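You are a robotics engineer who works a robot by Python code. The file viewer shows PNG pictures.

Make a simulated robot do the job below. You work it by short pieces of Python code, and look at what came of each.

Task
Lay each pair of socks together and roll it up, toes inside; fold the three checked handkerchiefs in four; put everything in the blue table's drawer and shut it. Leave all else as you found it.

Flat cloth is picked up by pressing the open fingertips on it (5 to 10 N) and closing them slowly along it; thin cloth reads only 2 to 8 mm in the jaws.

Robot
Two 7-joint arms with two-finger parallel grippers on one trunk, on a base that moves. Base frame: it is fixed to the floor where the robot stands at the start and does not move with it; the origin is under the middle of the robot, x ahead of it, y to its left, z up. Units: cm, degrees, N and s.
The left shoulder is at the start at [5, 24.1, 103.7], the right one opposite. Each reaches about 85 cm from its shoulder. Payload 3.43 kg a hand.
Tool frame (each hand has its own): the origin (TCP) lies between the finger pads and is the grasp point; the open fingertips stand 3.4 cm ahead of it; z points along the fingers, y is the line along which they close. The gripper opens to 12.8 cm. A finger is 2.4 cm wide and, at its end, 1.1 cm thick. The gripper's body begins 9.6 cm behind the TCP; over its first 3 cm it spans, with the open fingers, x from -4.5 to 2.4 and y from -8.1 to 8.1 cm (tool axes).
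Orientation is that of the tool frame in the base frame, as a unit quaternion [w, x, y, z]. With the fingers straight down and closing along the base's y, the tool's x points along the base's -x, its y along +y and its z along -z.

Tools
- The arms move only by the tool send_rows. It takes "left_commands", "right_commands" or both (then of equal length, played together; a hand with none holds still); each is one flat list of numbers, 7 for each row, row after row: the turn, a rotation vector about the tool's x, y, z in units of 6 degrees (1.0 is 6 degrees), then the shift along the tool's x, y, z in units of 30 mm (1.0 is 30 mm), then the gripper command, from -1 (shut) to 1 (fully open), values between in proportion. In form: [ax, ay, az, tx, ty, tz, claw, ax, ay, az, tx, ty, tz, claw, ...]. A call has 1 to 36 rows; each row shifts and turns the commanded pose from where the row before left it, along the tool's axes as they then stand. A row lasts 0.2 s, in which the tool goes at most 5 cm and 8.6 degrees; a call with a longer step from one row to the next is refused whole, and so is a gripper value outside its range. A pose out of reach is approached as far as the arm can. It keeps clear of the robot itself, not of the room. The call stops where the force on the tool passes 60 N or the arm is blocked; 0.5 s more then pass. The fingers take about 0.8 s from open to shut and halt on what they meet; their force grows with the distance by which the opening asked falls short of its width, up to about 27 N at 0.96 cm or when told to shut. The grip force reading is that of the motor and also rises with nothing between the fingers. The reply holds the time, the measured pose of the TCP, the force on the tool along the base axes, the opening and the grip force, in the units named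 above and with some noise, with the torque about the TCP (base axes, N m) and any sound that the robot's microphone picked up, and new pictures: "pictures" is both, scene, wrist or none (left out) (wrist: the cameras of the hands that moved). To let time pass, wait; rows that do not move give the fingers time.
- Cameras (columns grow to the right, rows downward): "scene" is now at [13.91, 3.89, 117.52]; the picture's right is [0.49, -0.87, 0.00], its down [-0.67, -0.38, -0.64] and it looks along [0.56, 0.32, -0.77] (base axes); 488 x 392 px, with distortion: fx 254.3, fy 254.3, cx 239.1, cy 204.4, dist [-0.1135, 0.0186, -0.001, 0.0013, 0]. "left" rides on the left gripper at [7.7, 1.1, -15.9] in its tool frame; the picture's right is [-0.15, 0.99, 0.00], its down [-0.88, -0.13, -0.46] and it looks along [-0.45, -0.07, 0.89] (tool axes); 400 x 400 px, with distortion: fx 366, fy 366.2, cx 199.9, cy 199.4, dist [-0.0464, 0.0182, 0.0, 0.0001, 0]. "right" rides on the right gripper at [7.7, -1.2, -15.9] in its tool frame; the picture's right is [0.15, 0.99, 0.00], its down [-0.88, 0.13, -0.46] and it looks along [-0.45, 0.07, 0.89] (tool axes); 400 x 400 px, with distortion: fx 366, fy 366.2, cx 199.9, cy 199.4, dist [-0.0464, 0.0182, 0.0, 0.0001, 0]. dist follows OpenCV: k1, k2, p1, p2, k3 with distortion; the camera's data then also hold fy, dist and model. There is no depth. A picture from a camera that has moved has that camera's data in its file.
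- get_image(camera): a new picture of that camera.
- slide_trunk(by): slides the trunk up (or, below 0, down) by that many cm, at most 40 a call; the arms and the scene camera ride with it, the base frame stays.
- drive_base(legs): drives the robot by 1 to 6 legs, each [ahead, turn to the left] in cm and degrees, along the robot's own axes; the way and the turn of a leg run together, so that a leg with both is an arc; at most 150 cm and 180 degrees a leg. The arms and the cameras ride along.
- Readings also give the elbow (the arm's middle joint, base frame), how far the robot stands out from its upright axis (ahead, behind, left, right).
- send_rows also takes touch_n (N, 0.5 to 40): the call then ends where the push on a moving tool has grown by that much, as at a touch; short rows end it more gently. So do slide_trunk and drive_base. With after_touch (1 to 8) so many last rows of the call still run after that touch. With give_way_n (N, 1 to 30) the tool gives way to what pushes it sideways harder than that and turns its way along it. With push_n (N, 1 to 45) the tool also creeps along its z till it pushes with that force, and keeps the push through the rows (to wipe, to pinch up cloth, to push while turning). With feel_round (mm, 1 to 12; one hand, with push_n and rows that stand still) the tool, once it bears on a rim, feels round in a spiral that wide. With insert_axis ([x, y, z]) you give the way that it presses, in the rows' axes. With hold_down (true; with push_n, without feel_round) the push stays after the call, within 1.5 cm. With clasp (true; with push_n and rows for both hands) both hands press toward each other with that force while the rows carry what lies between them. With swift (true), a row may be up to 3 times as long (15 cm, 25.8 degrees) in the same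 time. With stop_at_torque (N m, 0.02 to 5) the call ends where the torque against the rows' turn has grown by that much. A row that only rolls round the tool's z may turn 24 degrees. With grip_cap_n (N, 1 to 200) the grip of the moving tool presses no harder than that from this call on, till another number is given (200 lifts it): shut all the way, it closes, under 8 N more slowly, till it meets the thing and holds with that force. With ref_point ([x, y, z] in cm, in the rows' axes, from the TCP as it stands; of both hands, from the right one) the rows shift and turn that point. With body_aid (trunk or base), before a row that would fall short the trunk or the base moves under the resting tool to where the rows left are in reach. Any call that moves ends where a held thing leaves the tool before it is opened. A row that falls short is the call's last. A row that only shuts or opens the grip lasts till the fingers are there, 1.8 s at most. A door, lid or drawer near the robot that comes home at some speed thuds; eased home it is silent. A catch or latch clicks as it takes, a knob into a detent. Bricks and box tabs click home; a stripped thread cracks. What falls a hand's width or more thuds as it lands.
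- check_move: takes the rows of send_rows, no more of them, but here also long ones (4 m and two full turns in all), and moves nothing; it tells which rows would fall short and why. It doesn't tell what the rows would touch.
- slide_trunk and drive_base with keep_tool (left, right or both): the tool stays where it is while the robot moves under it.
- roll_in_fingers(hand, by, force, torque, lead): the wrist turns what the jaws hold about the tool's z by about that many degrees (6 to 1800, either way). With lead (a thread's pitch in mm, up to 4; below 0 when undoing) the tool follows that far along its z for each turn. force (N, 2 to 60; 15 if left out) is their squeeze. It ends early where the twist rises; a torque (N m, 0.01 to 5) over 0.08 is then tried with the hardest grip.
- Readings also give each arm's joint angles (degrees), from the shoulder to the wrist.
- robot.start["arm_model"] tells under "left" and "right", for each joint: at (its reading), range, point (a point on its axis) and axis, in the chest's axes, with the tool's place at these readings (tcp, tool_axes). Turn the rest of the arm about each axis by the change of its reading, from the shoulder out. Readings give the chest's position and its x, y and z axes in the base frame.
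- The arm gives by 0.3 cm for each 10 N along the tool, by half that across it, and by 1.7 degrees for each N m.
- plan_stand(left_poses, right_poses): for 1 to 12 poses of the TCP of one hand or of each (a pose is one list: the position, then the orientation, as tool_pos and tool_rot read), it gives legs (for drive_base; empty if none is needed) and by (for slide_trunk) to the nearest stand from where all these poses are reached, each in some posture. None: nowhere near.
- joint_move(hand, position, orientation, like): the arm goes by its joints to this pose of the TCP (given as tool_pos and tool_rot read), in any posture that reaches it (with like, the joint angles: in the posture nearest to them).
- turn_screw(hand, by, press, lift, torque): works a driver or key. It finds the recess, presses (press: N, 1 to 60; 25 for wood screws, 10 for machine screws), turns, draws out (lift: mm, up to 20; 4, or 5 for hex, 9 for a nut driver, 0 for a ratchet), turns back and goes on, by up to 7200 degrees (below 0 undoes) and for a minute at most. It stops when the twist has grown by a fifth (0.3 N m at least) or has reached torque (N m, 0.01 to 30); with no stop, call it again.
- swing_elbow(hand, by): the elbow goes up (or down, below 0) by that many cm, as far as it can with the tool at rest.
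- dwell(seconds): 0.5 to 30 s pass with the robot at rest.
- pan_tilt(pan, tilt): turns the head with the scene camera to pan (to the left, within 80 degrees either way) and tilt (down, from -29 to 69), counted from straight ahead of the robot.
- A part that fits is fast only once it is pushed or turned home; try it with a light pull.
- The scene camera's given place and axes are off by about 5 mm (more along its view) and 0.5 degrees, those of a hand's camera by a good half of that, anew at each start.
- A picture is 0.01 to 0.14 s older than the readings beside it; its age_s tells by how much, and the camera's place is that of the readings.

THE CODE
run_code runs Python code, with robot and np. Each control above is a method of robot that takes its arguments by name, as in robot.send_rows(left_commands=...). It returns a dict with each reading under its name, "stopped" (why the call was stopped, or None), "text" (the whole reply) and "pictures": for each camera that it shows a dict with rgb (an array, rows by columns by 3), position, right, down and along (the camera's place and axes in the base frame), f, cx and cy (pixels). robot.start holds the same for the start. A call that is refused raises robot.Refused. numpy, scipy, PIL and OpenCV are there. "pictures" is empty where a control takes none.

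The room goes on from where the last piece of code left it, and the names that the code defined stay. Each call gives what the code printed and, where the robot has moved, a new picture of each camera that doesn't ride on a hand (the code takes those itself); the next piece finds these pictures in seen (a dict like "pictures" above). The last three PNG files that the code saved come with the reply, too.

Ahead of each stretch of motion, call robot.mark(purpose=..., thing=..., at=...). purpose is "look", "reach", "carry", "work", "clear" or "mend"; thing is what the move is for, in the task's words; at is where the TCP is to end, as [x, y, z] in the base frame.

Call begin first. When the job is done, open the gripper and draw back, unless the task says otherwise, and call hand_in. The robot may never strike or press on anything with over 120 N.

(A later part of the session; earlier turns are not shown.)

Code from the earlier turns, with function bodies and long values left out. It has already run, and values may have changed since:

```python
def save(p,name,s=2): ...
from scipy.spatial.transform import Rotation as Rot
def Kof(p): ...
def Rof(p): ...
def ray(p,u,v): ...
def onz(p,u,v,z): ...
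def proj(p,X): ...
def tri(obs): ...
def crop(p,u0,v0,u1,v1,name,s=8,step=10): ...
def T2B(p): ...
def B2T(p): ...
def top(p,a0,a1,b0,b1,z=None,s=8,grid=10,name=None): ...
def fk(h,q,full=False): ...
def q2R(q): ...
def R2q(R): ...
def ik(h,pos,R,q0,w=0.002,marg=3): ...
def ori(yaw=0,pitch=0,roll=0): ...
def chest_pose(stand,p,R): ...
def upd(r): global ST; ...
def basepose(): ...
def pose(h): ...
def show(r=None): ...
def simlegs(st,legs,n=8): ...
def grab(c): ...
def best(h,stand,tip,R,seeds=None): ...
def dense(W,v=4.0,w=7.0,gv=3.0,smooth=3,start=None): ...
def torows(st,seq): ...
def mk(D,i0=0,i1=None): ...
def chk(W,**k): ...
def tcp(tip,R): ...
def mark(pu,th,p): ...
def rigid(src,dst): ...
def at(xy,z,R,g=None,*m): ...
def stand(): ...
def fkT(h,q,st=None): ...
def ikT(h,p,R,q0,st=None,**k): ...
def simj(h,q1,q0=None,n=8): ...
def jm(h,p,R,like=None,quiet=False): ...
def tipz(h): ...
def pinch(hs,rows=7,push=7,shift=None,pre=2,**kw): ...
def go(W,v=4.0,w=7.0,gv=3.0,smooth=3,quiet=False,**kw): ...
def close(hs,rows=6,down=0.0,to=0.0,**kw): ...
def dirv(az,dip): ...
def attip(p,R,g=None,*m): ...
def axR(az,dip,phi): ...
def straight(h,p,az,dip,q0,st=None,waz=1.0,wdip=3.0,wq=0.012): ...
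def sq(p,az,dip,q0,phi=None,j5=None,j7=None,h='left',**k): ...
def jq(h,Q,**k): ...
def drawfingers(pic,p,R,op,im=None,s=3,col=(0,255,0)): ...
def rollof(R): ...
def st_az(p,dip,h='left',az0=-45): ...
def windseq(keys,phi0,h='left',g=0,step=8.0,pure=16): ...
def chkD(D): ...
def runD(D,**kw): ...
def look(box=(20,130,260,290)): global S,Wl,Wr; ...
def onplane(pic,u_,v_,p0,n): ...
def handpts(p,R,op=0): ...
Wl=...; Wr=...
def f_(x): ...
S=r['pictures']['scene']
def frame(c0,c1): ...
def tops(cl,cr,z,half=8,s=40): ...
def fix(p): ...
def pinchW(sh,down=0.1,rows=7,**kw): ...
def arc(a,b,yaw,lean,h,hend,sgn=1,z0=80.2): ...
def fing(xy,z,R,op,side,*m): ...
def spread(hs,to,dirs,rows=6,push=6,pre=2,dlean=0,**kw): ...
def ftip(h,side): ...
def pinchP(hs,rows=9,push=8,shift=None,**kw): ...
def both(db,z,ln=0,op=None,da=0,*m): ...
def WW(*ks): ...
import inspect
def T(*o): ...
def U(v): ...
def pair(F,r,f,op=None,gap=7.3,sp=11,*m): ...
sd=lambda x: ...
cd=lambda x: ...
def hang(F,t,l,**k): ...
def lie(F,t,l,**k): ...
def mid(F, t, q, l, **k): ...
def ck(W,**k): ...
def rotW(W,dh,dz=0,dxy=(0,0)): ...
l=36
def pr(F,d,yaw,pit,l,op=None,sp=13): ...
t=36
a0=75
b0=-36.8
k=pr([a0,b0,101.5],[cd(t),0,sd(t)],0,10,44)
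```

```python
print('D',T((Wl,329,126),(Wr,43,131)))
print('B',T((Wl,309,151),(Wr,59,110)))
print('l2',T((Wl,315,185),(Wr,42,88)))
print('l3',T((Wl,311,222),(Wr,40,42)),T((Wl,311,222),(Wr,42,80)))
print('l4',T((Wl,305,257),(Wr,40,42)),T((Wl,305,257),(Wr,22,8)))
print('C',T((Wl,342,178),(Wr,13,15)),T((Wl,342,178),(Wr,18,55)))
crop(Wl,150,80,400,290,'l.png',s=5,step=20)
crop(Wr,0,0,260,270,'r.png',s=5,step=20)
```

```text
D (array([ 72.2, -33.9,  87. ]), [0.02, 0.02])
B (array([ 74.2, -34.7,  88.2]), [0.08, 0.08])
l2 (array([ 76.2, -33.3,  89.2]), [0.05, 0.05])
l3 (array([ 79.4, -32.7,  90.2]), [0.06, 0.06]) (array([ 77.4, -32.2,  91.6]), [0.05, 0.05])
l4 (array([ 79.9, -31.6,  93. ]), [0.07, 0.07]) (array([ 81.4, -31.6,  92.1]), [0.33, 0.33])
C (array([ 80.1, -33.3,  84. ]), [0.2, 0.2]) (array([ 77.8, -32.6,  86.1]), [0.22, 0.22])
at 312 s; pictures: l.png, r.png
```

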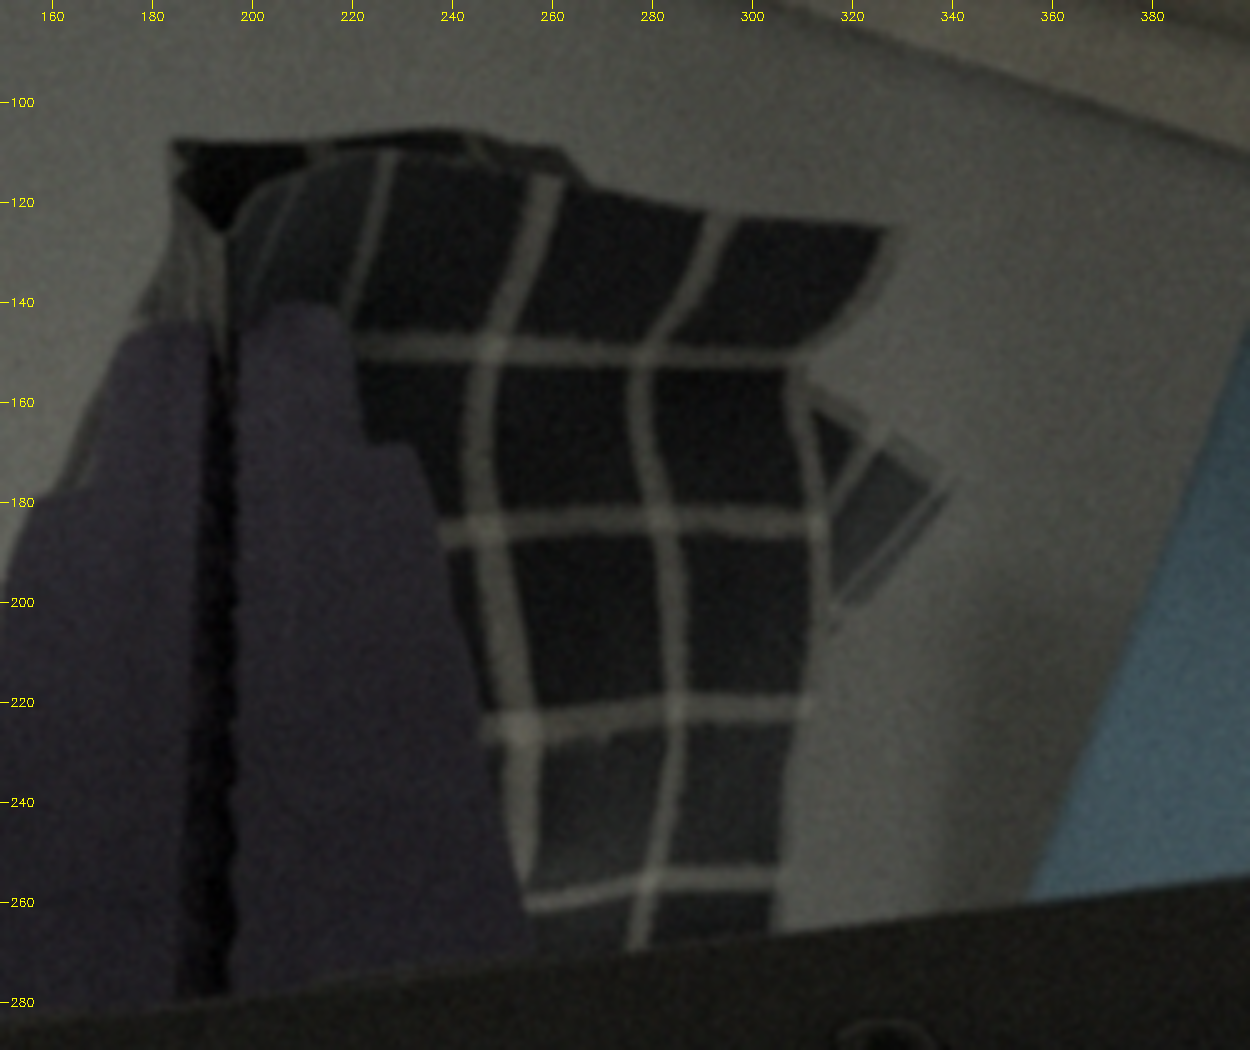

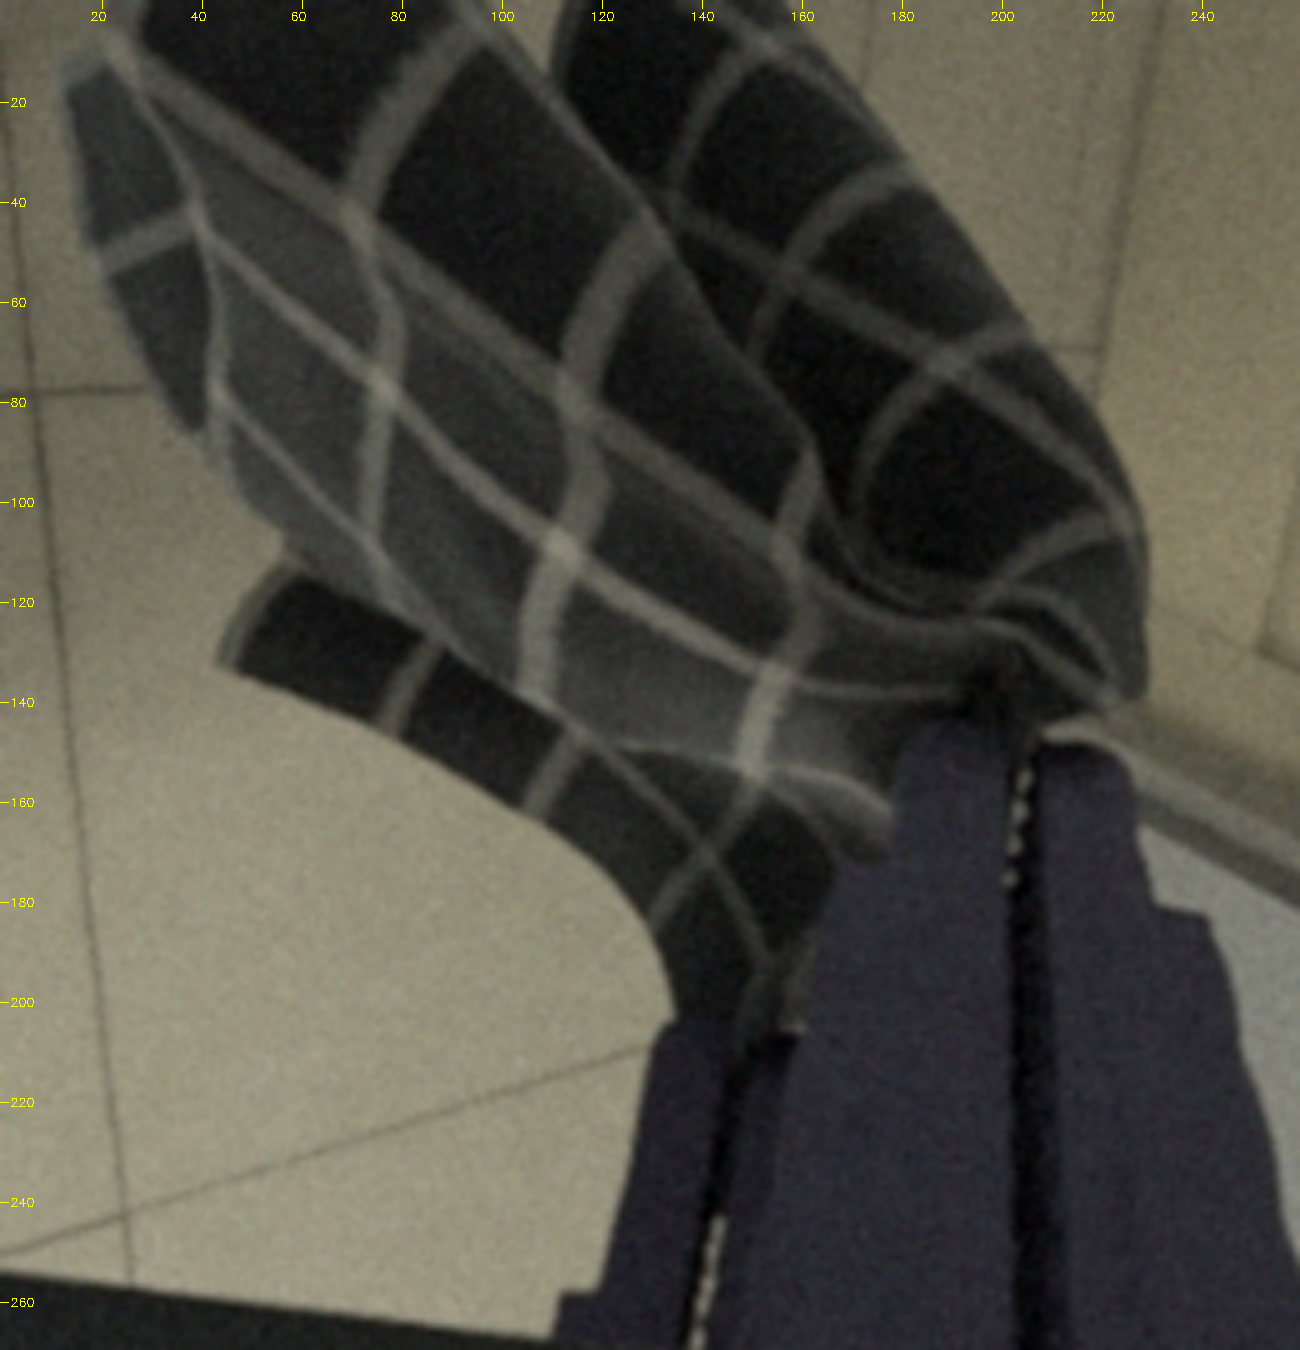

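```python
W=WW(pr([72,-24,102],[cd(15),0,sd(15)],0,4,24),pr([71,-14.5,99],[1,0,0],0,0,10),pr([75,-13.5,92],[1,0,0],0,0,8))
print(ck(W,v=3,w=6))
print(ck(WW(pr([72,-24,102],[cd(15),0,sd(15)],0,4,24),pr([71,-14.5,99],[1,0,0],0,0,10),pr([75,-13.5,92],[1,0,0],0,0,8),pr([80,-12,82],[1,0,0],0,0,0)),v=3,w=6))
mark('mend','black handkerchief',W['right'][-1][0])
r=go(W,v=3,w=6,grip_cap_n=200)
look(None)
crop(S,210,170,360,300,'c.png',s=8,step=10)
```

```text
13: every row is in reach
16: every row is in reach
t 315.0 stopped None base [ 28.97   3.38 -12.2 ] zc 118.72
  left [ 67.02 -12.96  95.23] z [ 0.22 -0.14 -0.97] y [ 0.01  0.99 -0.14] open 0.2 gf 26.9 F [-0.81  0.95  0.4 ] q [81.5, 3.7, -83.3, 100.1, 67.9, -93.4, 106.8]
  right [ 75.74 -13.01  95.35] z [-0.22 -0.14 -0.97] y [-0.   -0.99  0.14] open 0.2 gf 5.7 F [-1.65 -0.12  1.7 ] q [99.8, 5.8, -108.2, 65.3, -70.4, 93.5, 45.0]
  > left joints allow a turn about the tool's z of: [280.0, -80.0]
  > right joints allow a turn about the tool's z of: [130.0, -210.0]
at 315 s; pictures: scene, w.png, c.png
```

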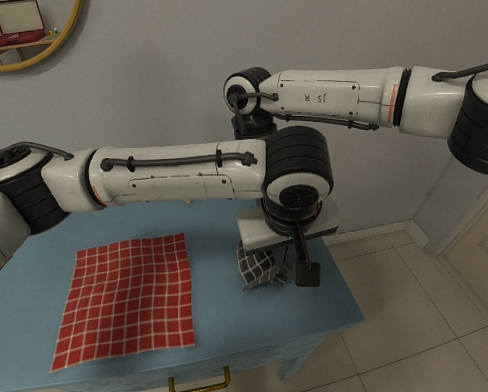

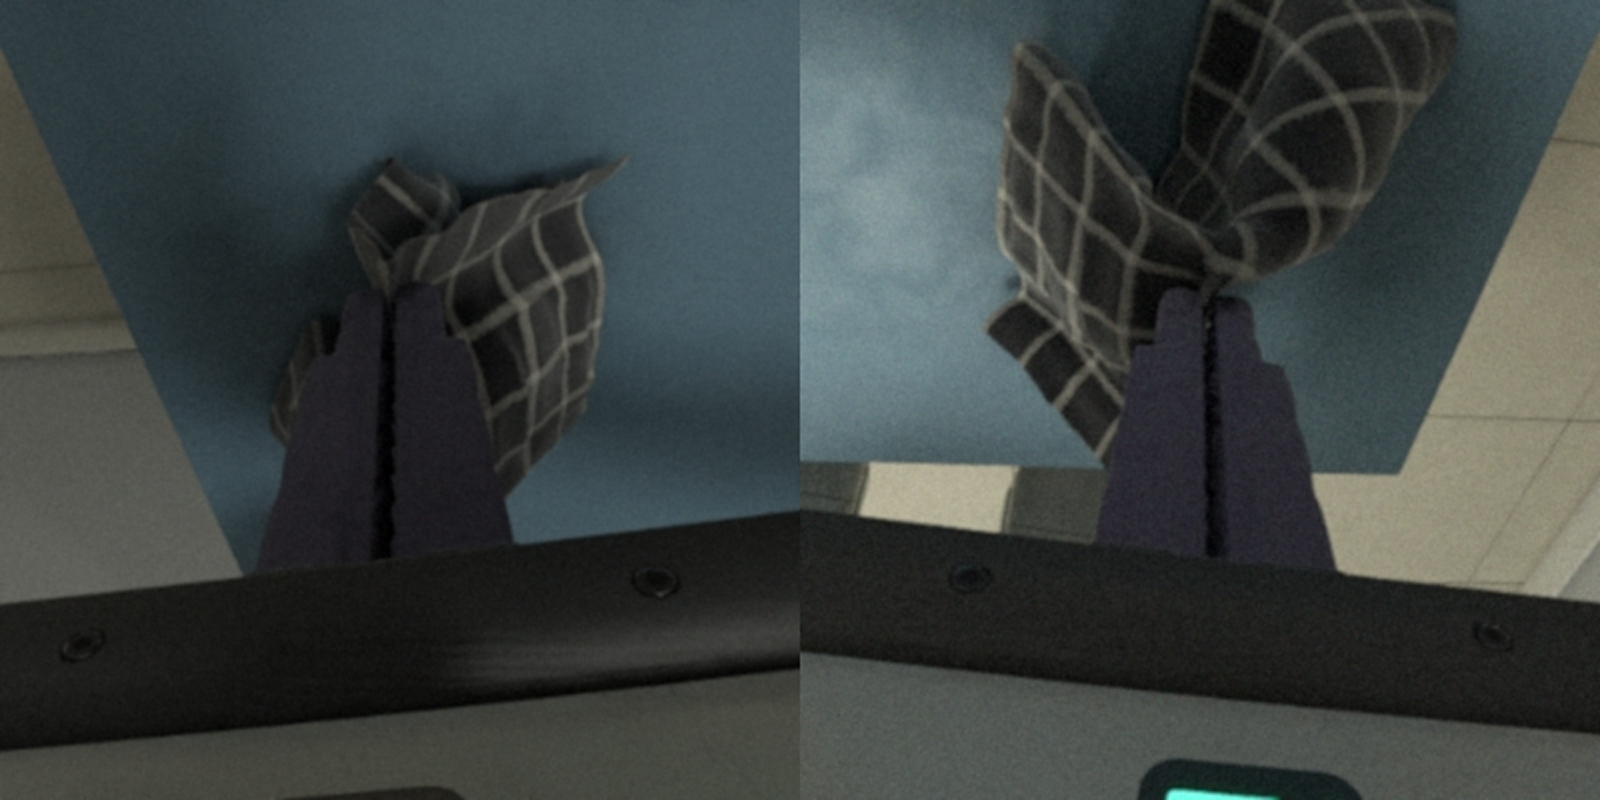

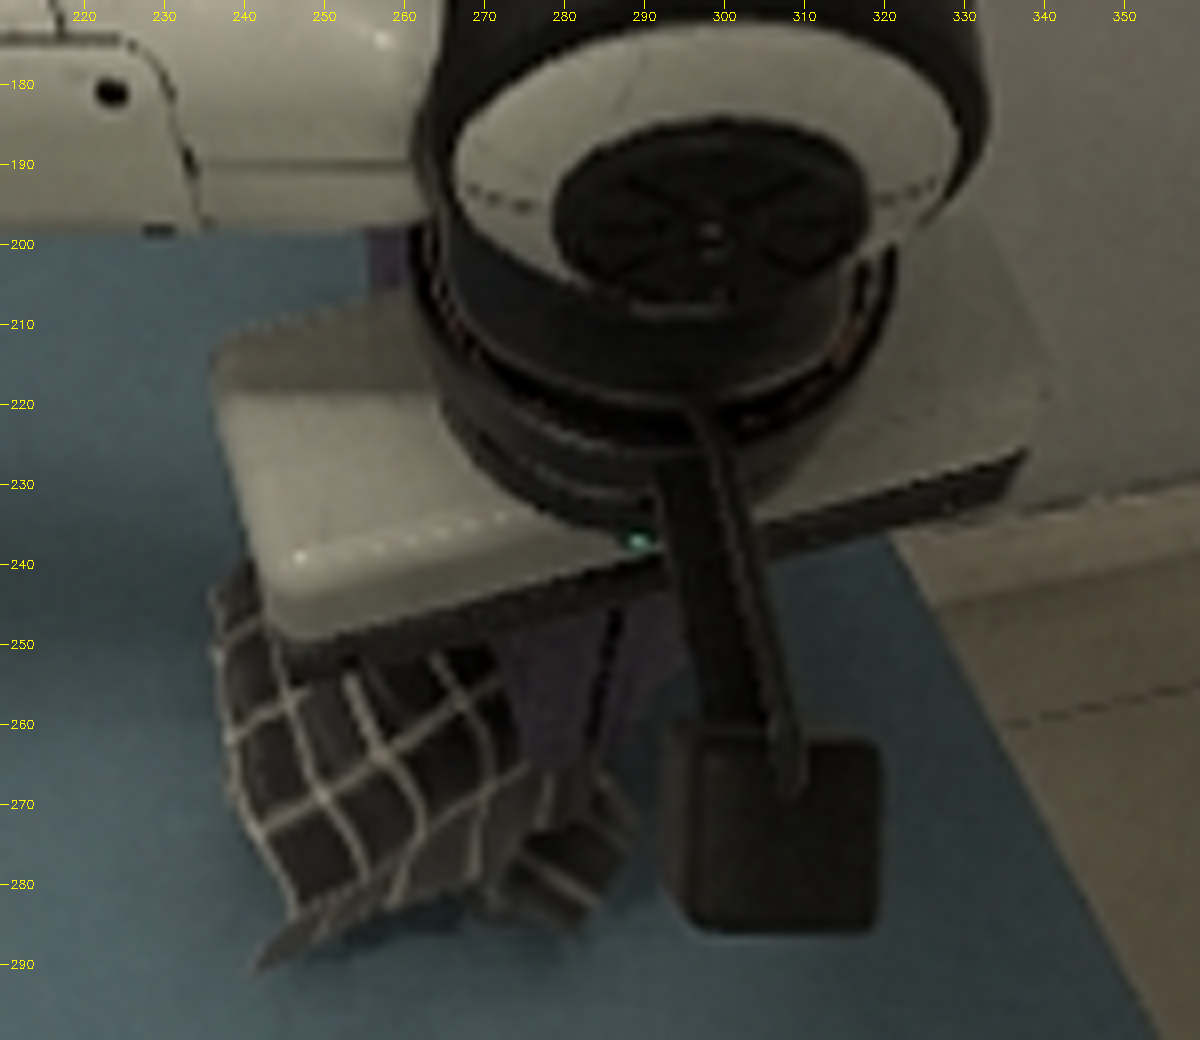

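```python
W=WW(pr([77.5,-12,86],[1,0,0],0,0,5),pr([78.5,-11.5,82.2],[1,0,0],0,0,0),pr([78.5,-11.5,82.2],[1,0,0],0,0,0,op=3.0))
k=pr([80,-11.5,92],[1,0,0],0,0,0,op=5)
k=((k[0][0]+[-4,3,0],)+k[0][1:],k[1])
W['left'].append(k[0]);W['right'].append(k[1])
print(ck(W,v=2.5,gv=1.2))
mark('mend','black handkerchief',W['right'][-1][0])
r=go(W,v=2.5,w=6,gv=1.2)
look(None)
crop(S,190,170,360,310,'c.png',s=7,step=10)
tops([72,-11.5],[76,-11.5],81,half=15,s=26)
```

```text
13: every row is in reach
t 318.3 stopped None base [ 28.97   3.38 -12.2 ] zc 118.63
  left [67.95 -8.53 95.33] z [ 0.22  0.   -0.97] y [0. 1. 0.] open 4.87 gf 0.0 F [ 0.3   1.06 -0.8 ] q [83.7, 6.1, -84.5, 101.2, 72.1, -99.6, 105.0]
  right [ 80.81 -11.46  95.33] z [-0.23  0.   -0.97] y [-0. -1. -0.] open 4.9 gf 0.1 F [-1.6   1.69 -1.6 ] q [95.2, -1.6, -104.5, 42.5, -68.9, 95.4, 30.7]
  > left joints allow a turn about the tool's z of: [280.0, -70.0]
  > right joints allow a turn about the tool's z of: [140.0, -200.0]
at 318 s; pictures: scene, w.png, c.png, t.png
```

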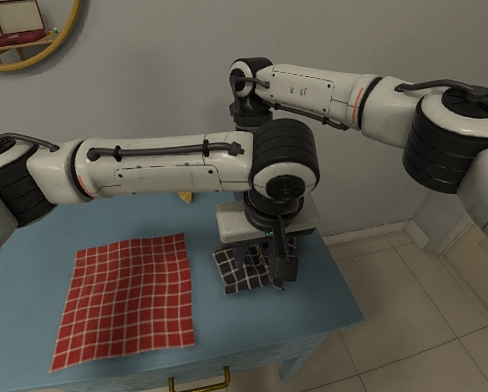

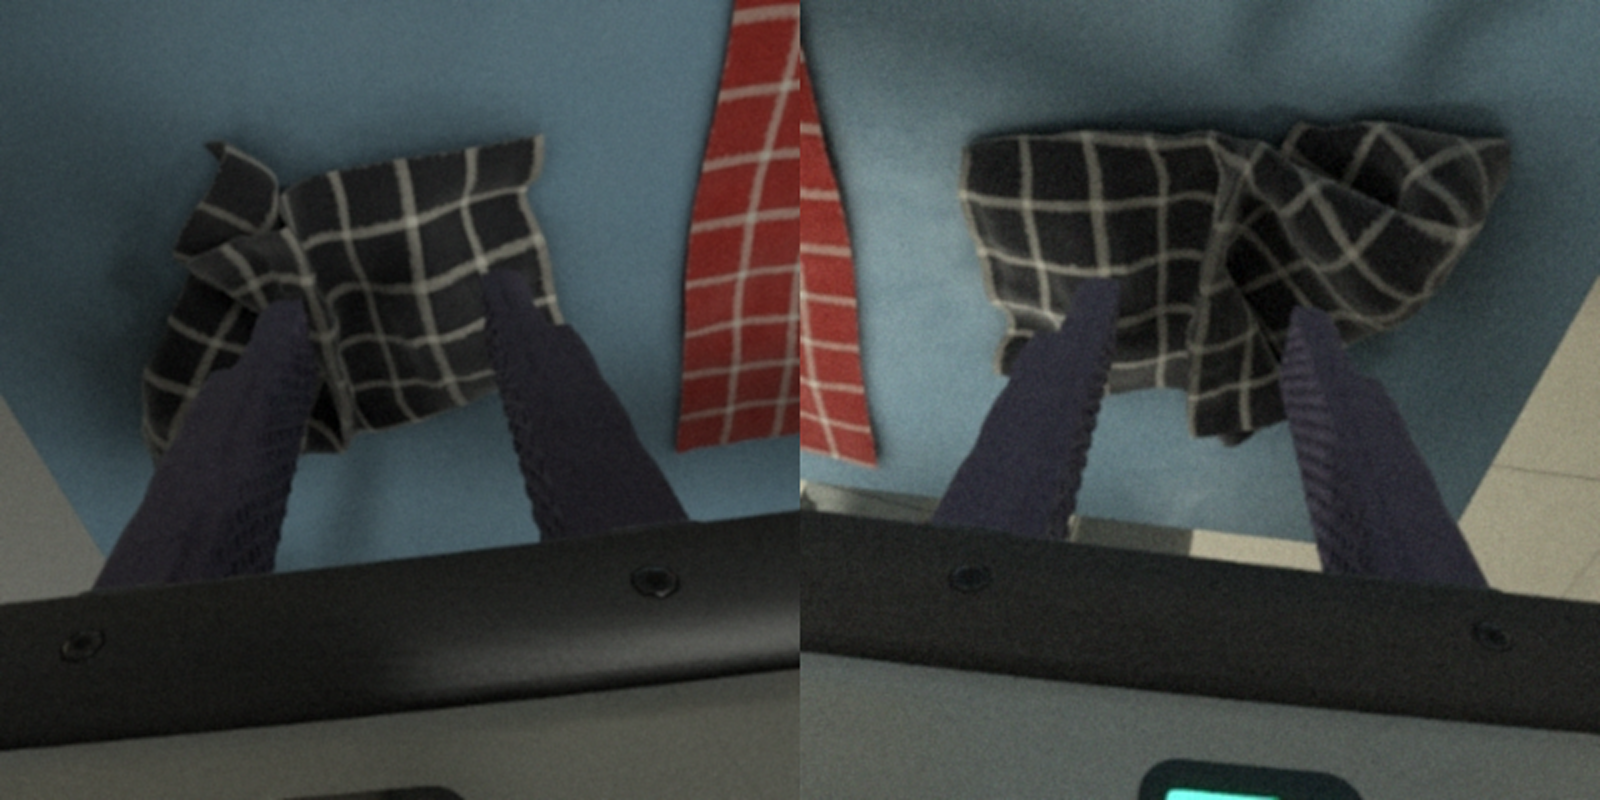

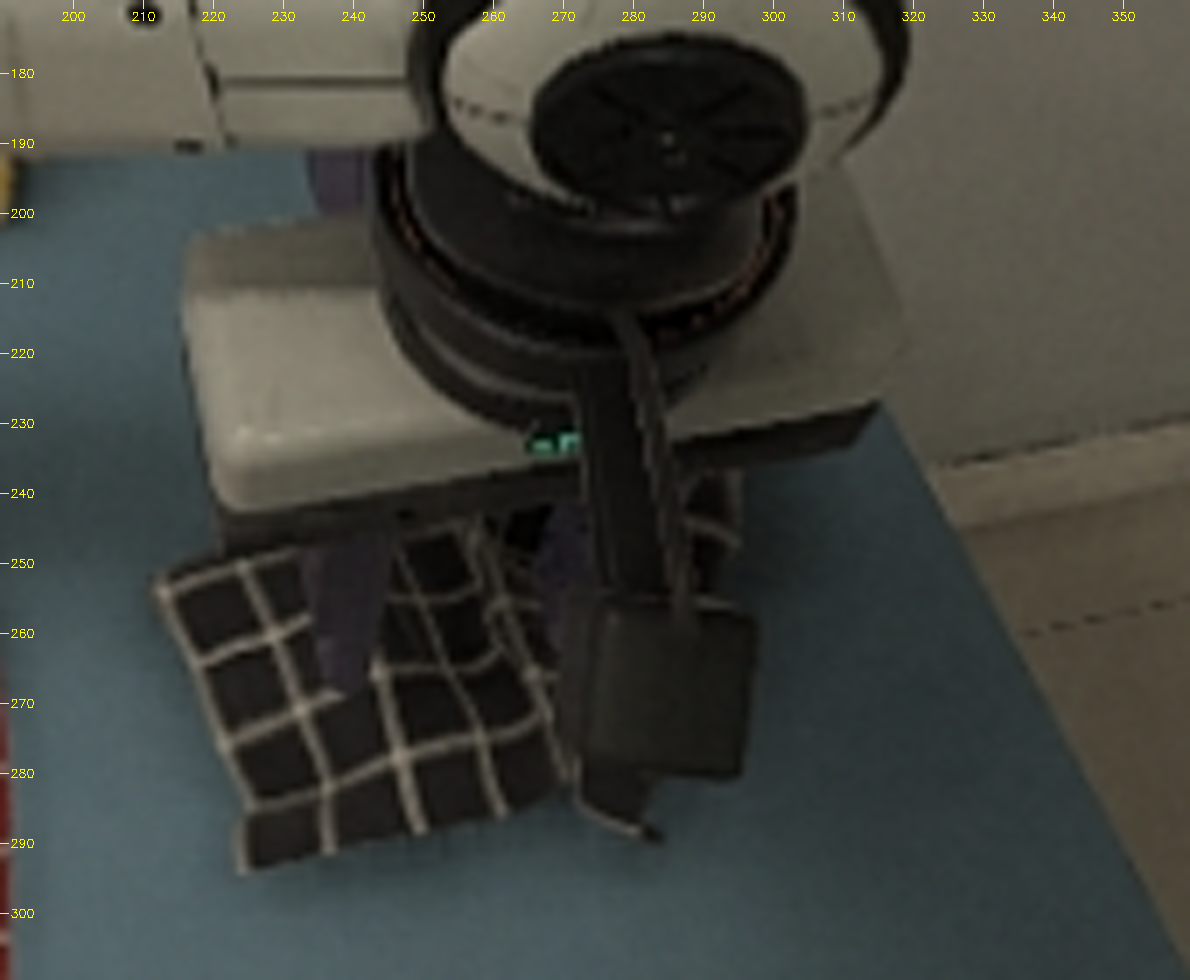

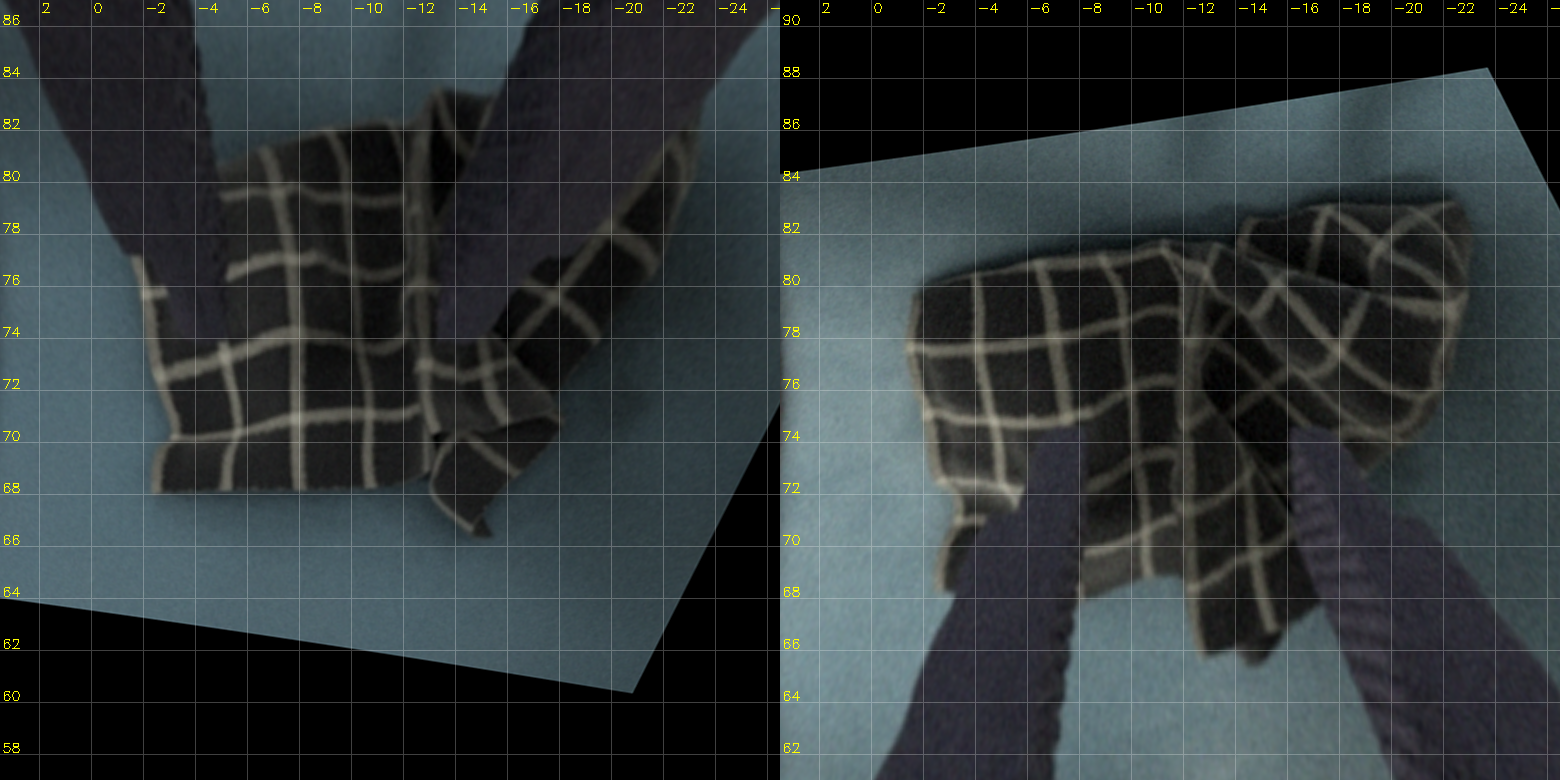

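```python
crop(Wl,70,55,290,240,'l.png',s=6,step=10)
crop(Wr,70,50,360,240,'r.png',s=5,step=10)
Sf=fix(S)
print('D',T((Sf,224,294),(Wl,271,68)))
print('B',T((Sf,225,285),(Wl,263,94)))
print('D1',T((Sf,236.5,291),(Wl,238,74)))
print('D2',T((Sf,249.5,288),(Wl,201,80)))
print('D3',T((Sf,261,285.5),(Wl,166,86)))
print('B1',T((Sf,236,282),(Wl,235,101)))
print('E',T((Sf,284,289.5),(Wl,104,72)))
print('E1',T((Sf,281,288),(Wl,113,73)))
print('E2',T((Sf,272.5,284),(Wl,138,90)))
```

```text
D (array([69.1, -1.9, 78.7]), [0.11, 0.11])
B (array([71.8, -2.6, 77.8]), [0.06, 0.06])
D1 (array([69. , -4.8, 79.2]), [0.11, 0.11])
D2 (array([69.3, -7.9, 78.7]), [0.16, 0.16])
D3 (array([ 70.3, -11.1,  76.7]), [0.26, 0.26])
B1 (array([71.8, -5.2, 78.1]), [0.03, 0.03])
E (array([ 66.2, -14.9,  81.5]), [0.26, 0.26])
E1 (array([ 65.7, -13.7,  83.8]), [0.22, 0.22])
E2 (array([ 69.6, -13.5,  78. ]), [0.14, 0.14])
at 318 s; pictures: l.png, r.png
```

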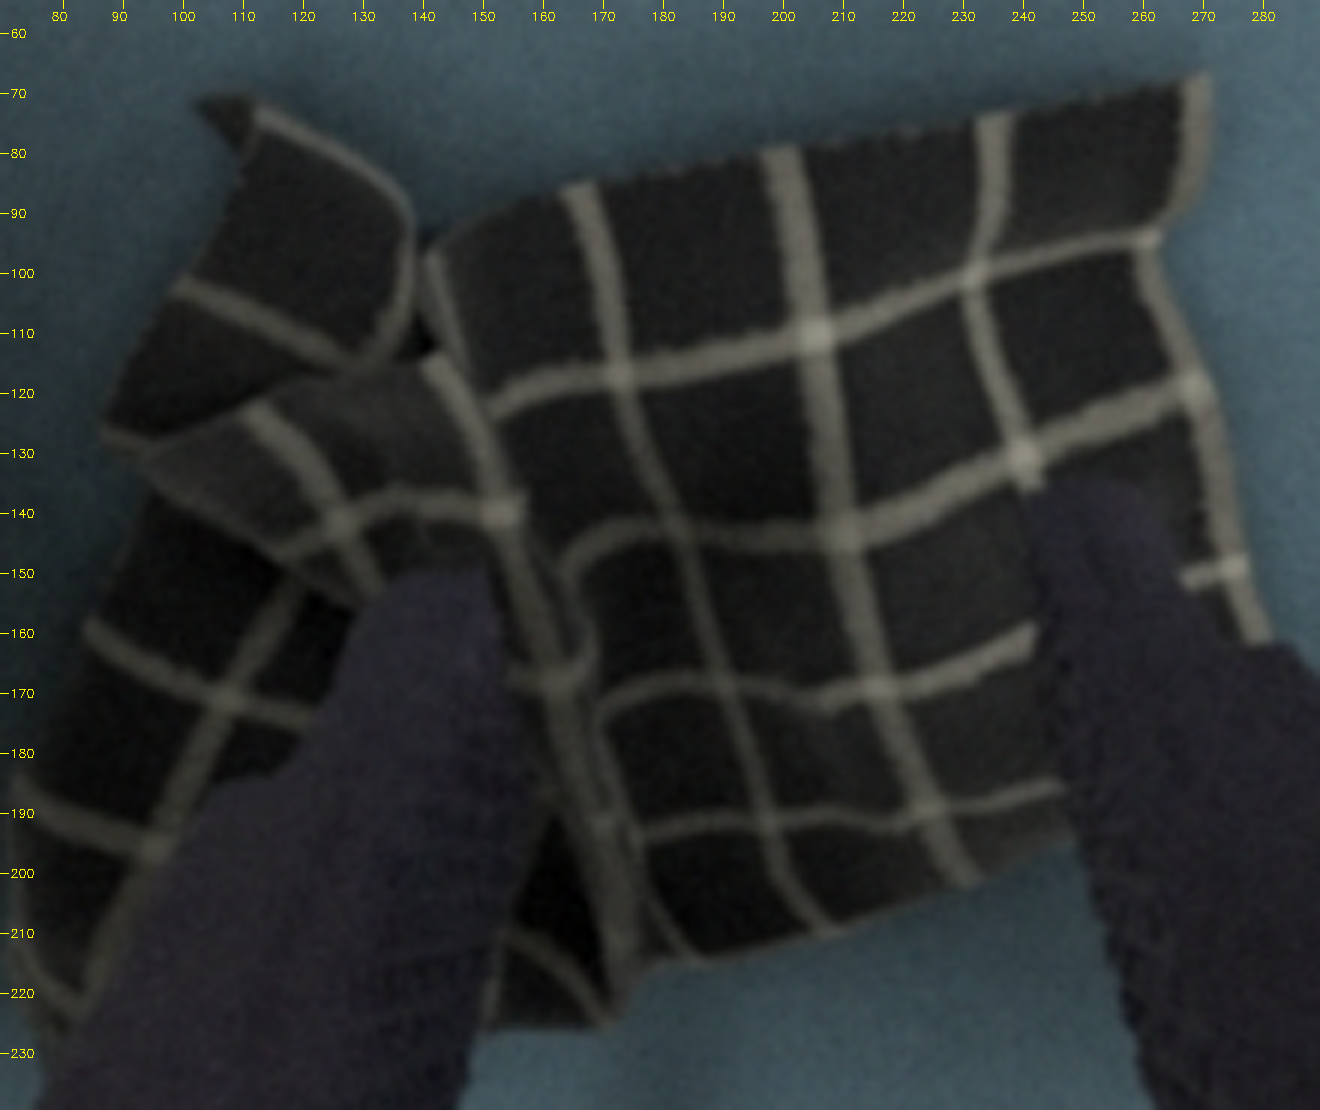

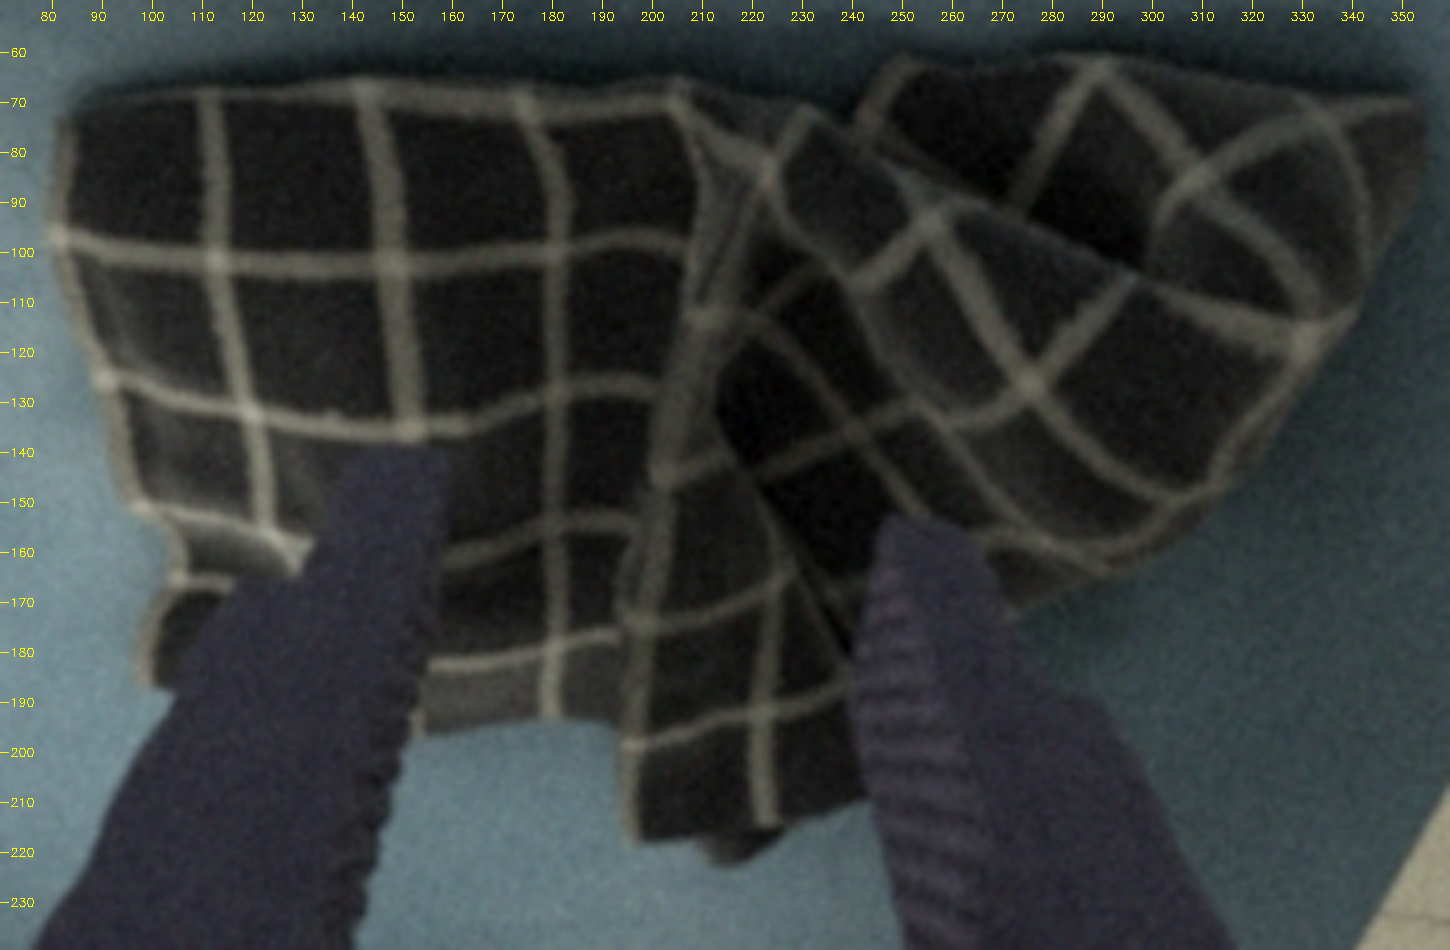

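```python
print('D',T((Wl,271,68),(Wr,99,186)))
print('B',T((Wl,262,94),(Wr,105,165)))
print('l2',T((Wl,269,119),(Wr,97,151)))
print('l3',T((Wl,275,149),(Wr,90,126)))
print('B1',T((Wl,232,100),(Wr,130,170)))
print('l2-1',T((Wl,240,131),(Wr,123,156)))
print('B3',T((Wl,173,117),(Wr,180,180)))
print('D3',T((Wl,166,86),(Wr,179.5,193)))
print('ridge0',T((Wl,142,115),(Wr,196,218)))
print('ridge1',T((Wl,153,140),(Wr,196,198)))
print('h1',T((Wl,110,121),(Wr,223,215)))
print('E1',T((Wl,113,73),(Wr,215,222)), T((Wl,113,73),(Wr,209,219)),T((Wl,104,72),(Wr,215,222)))
for z in [80.1,81,82,83]: print(z,B2T(onz(Wl,104,72,z)),B2T(onz(Wl,113,73,z)),B2T(onz(Wl,100,102,z)),B2T(onz(Wl,88,127,z)),B2T(onz(Wl,137,92,z)))
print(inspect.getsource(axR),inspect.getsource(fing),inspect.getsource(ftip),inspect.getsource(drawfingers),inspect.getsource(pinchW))
```

```text
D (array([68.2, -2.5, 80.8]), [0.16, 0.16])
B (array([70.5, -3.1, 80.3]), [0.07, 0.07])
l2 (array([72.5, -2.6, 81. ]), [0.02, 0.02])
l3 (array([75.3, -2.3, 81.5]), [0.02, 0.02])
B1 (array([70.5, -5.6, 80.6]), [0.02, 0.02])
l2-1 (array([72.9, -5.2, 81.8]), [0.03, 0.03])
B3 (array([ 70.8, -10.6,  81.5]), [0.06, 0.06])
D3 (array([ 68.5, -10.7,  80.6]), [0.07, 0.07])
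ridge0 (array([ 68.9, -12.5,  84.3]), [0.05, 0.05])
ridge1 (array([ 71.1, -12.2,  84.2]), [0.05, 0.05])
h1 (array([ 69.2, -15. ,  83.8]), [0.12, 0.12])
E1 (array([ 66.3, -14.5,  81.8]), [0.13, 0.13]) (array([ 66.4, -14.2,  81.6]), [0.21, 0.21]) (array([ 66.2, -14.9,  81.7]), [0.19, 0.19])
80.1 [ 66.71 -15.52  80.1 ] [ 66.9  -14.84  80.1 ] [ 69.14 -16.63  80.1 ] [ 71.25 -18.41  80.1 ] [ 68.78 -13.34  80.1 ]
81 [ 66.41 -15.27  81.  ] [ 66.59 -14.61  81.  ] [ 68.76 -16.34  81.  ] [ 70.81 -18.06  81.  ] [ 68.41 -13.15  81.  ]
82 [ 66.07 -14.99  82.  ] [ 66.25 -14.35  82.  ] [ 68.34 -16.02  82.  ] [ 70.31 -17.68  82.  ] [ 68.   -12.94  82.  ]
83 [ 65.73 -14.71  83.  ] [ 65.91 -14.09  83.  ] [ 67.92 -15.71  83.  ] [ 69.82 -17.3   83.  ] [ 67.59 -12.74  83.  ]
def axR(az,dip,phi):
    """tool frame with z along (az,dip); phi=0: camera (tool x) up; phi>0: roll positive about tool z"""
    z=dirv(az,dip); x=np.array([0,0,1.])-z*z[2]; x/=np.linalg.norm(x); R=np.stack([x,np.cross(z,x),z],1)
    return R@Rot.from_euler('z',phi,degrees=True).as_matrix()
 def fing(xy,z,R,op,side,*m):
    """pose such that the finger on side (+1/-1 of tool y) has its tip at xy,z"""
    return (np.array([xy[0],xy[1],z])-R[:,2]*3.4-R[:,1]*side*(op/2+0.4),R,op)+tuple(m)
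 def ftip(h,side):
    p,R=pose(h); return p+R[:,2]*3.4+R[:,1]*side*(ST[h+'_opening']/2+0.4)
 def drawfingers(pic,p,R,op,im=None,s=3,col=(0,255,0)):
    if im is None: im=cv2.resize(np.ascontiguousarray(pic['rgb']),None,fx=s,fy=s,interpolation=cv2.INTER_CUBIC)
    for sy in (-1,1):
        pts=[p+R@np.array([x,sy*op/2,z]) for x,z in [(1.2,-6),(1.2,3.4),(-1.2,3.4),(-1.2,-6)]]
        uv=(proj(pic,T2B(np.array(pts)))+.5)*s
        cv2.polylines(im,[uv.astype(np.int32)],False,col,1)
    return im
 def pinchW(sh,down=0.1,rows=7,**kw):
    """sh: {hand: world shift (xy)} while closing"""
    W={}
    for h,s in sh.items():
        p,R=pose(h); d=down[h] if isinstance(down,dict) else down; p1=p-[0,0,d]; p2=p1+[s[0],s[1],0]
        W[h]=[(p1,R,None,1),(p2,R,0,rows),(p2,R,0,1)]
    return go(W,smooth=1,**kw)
at 318 s; pictures: none, as the robot has not moved
```

```python
RL=ori(-90,20); RR=ori(-180,-12)
pD=np.array([69.2,-3.7]); pE=np.array([66.0,-14.6])
W={'left':[at([68.5,2],90,ori(-45,18),4.5),at(pD+[0,1.5],86,RL,4.5),at(pD,82.6,RL,4.5)],
   'right':[at([74,-16],92,ori(-180,6),5.5),at(pE+[0,-0.5],87.5,RR,5.5),at(pE,83.2,RR,5.5)]}
print(ck(W,v=3.5,w=8))
```

```text
15: every row is in reach
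at 318 s; pictures: scene
```

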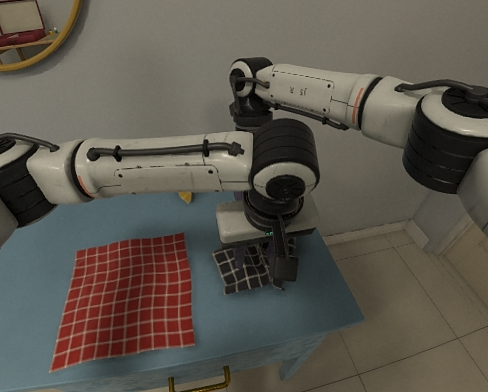

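```python
mark('mend','black handkerchief',W['left'][-1][0])
r=go(W,v=3.5,w=8)
look(None)
tops(pD,pE,81,half=8,s=45)
```

```text
t 321.8 stopped None base [ 28.97   3.38 -12.2 ] zc 118.74
  left [69.13 -3.45 86.18] z [ 0.   -0.34 -0.94] y [ 1.  0. -0.] open 4.58 gf 0.1 F [-0.25  0.74 -1.  ] q [75.3, 31.4, -92.4, 109.5, 74.4, -65.1, 1.3]
  right [ 66.27 -14.63  86.72] z [ 0.2  -0.   -0.98] y [ 0. -1.  0.] open 5.48 gf 0.1 F [-0.54  1.39 -0.1 ] q [98.7, 29.7, -117.3, 118.6, -107.2, 64.0, 81.2]
  > left joints allow a turn about the tool's z of: [170.0, -210.0]
  > right joints allow a turn about the tool's z of: [100.0, -260.0]
at 322 s; pictures: scene, w.png, t.png
```

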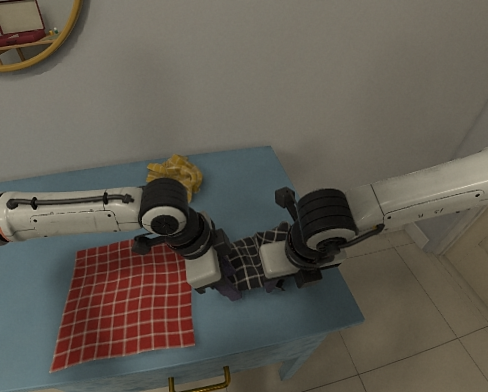

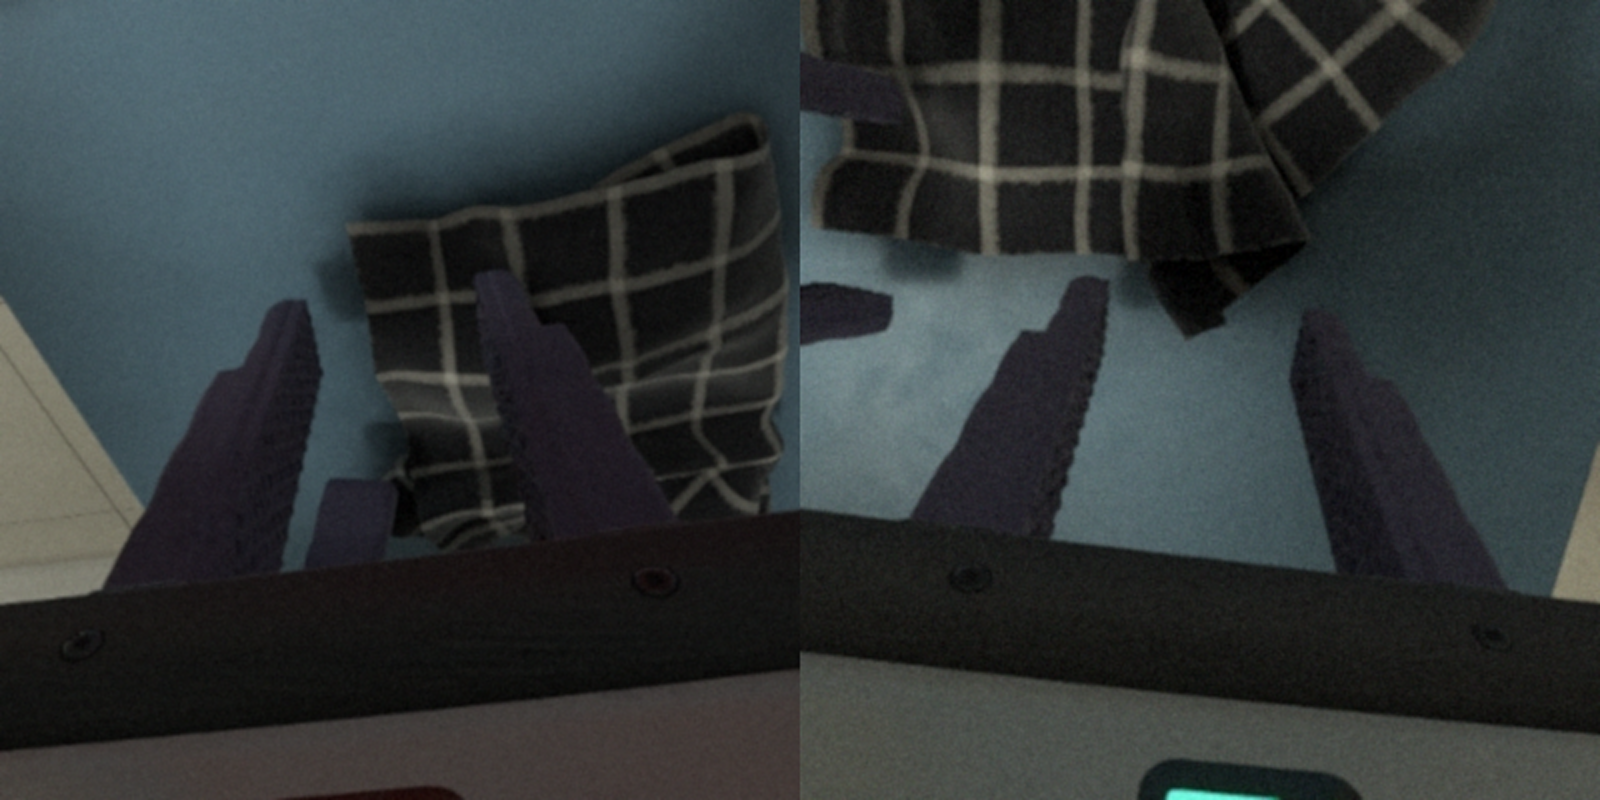

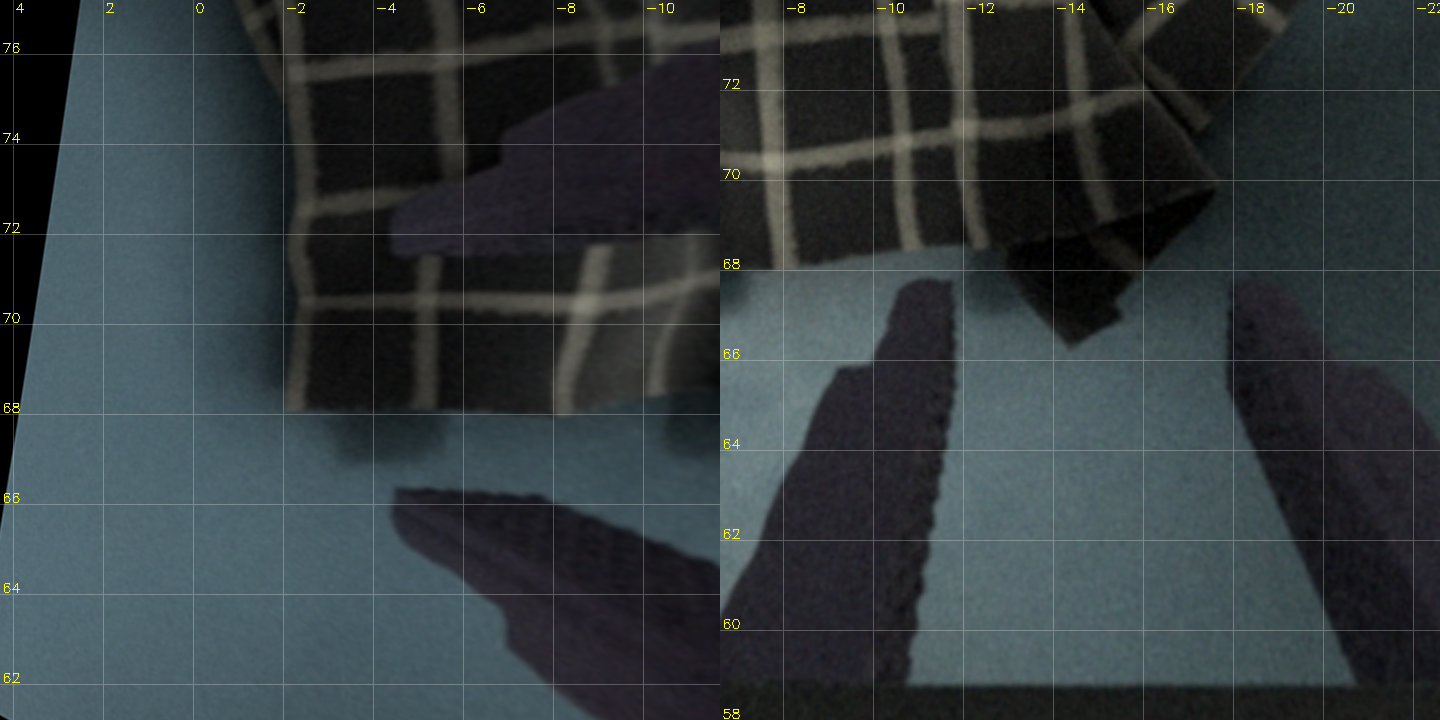

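```python
pD=np.array([68.8,-3.0]); pE=np.array([66.1,-14.8])
W={'left':[at(pD,81.6,RL,4.3),at(pD,80.2,RL,4.3)],'right':[at(pE,82,RR,5.3),at(pE,80.15,RR,5.3)]}
mark('mend','black handkerchief',W['left'][-1][0])
r=go(W,v=1.5,smooth=2,quiet=True)
r=pinchP(['left','right'],rows=7,push=6,shift={'left':[0.7,0],'right':[0,0.75]})
W={'left':[at([69,-2],84.5,RL)],'right':[at([66,-18],85.5,RR)]}
r=go(W,v=2.5,smooth=2)
look(None)
```

```text
t 325.5 stopped None base [ 28.97   3.38 -12.2 ] zc 118.85
  left [69.45 -2.97 83.69] z [ 0.01 -0.35 -0.94] y [1. 0. 0.] open 0.2 gf 20.7 F [-0.71  1.77  6.9 ] q [72.2, 32.2, -93.7, 108.0, 71.3, -62.0, -0.3]
  right [ 66.43 -14.17  83.57] z [ 0.21 -0.   -0.98] y [ 0. -1.  0.] open 0.17 gf 11.4 F [-0.84 -2.46  5.8 ] q [94.6, 27.5, -119.4, 115.9, -112.2, 61.9, 83.4]
  > left joints allow a turn about the tool's z of: [170.0, -180.0]
  > right joints allow a turn about the tool's z of: [140.0, -270.0]
t 326.7 stopped None base [ 28.97   3.38 -12.2 ] zc 118.84
  left [69.09 -1.73 87.74] z [-0.01 -0.34 -0.94] y [ 1.   -0.   -0.01] open 0.2 gf 20.7 F [ 0.75  0.57 -0.6 ] q [75.9, 34.9, -90.8, 112.4, 76.4, -66.6, 0.0]
  right [ 66.31 -17.88  88.8 ] z [ 0.21  0.   -0.98] y [ 0. -1. -0.] open 0.17 gf 11.4 F [-0.33  1.09 -0.7 ] q [101.6, 36.7, -117.1, 121.0, -104.9, 64.4, 75.5]
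  > left joints allow a turn about the tool's z of: [170.0, -200.0]
  > right joints allow a turn about the tool's z of: [100.0, -250.0]
at 327 s; pictures: scene, w.png
```

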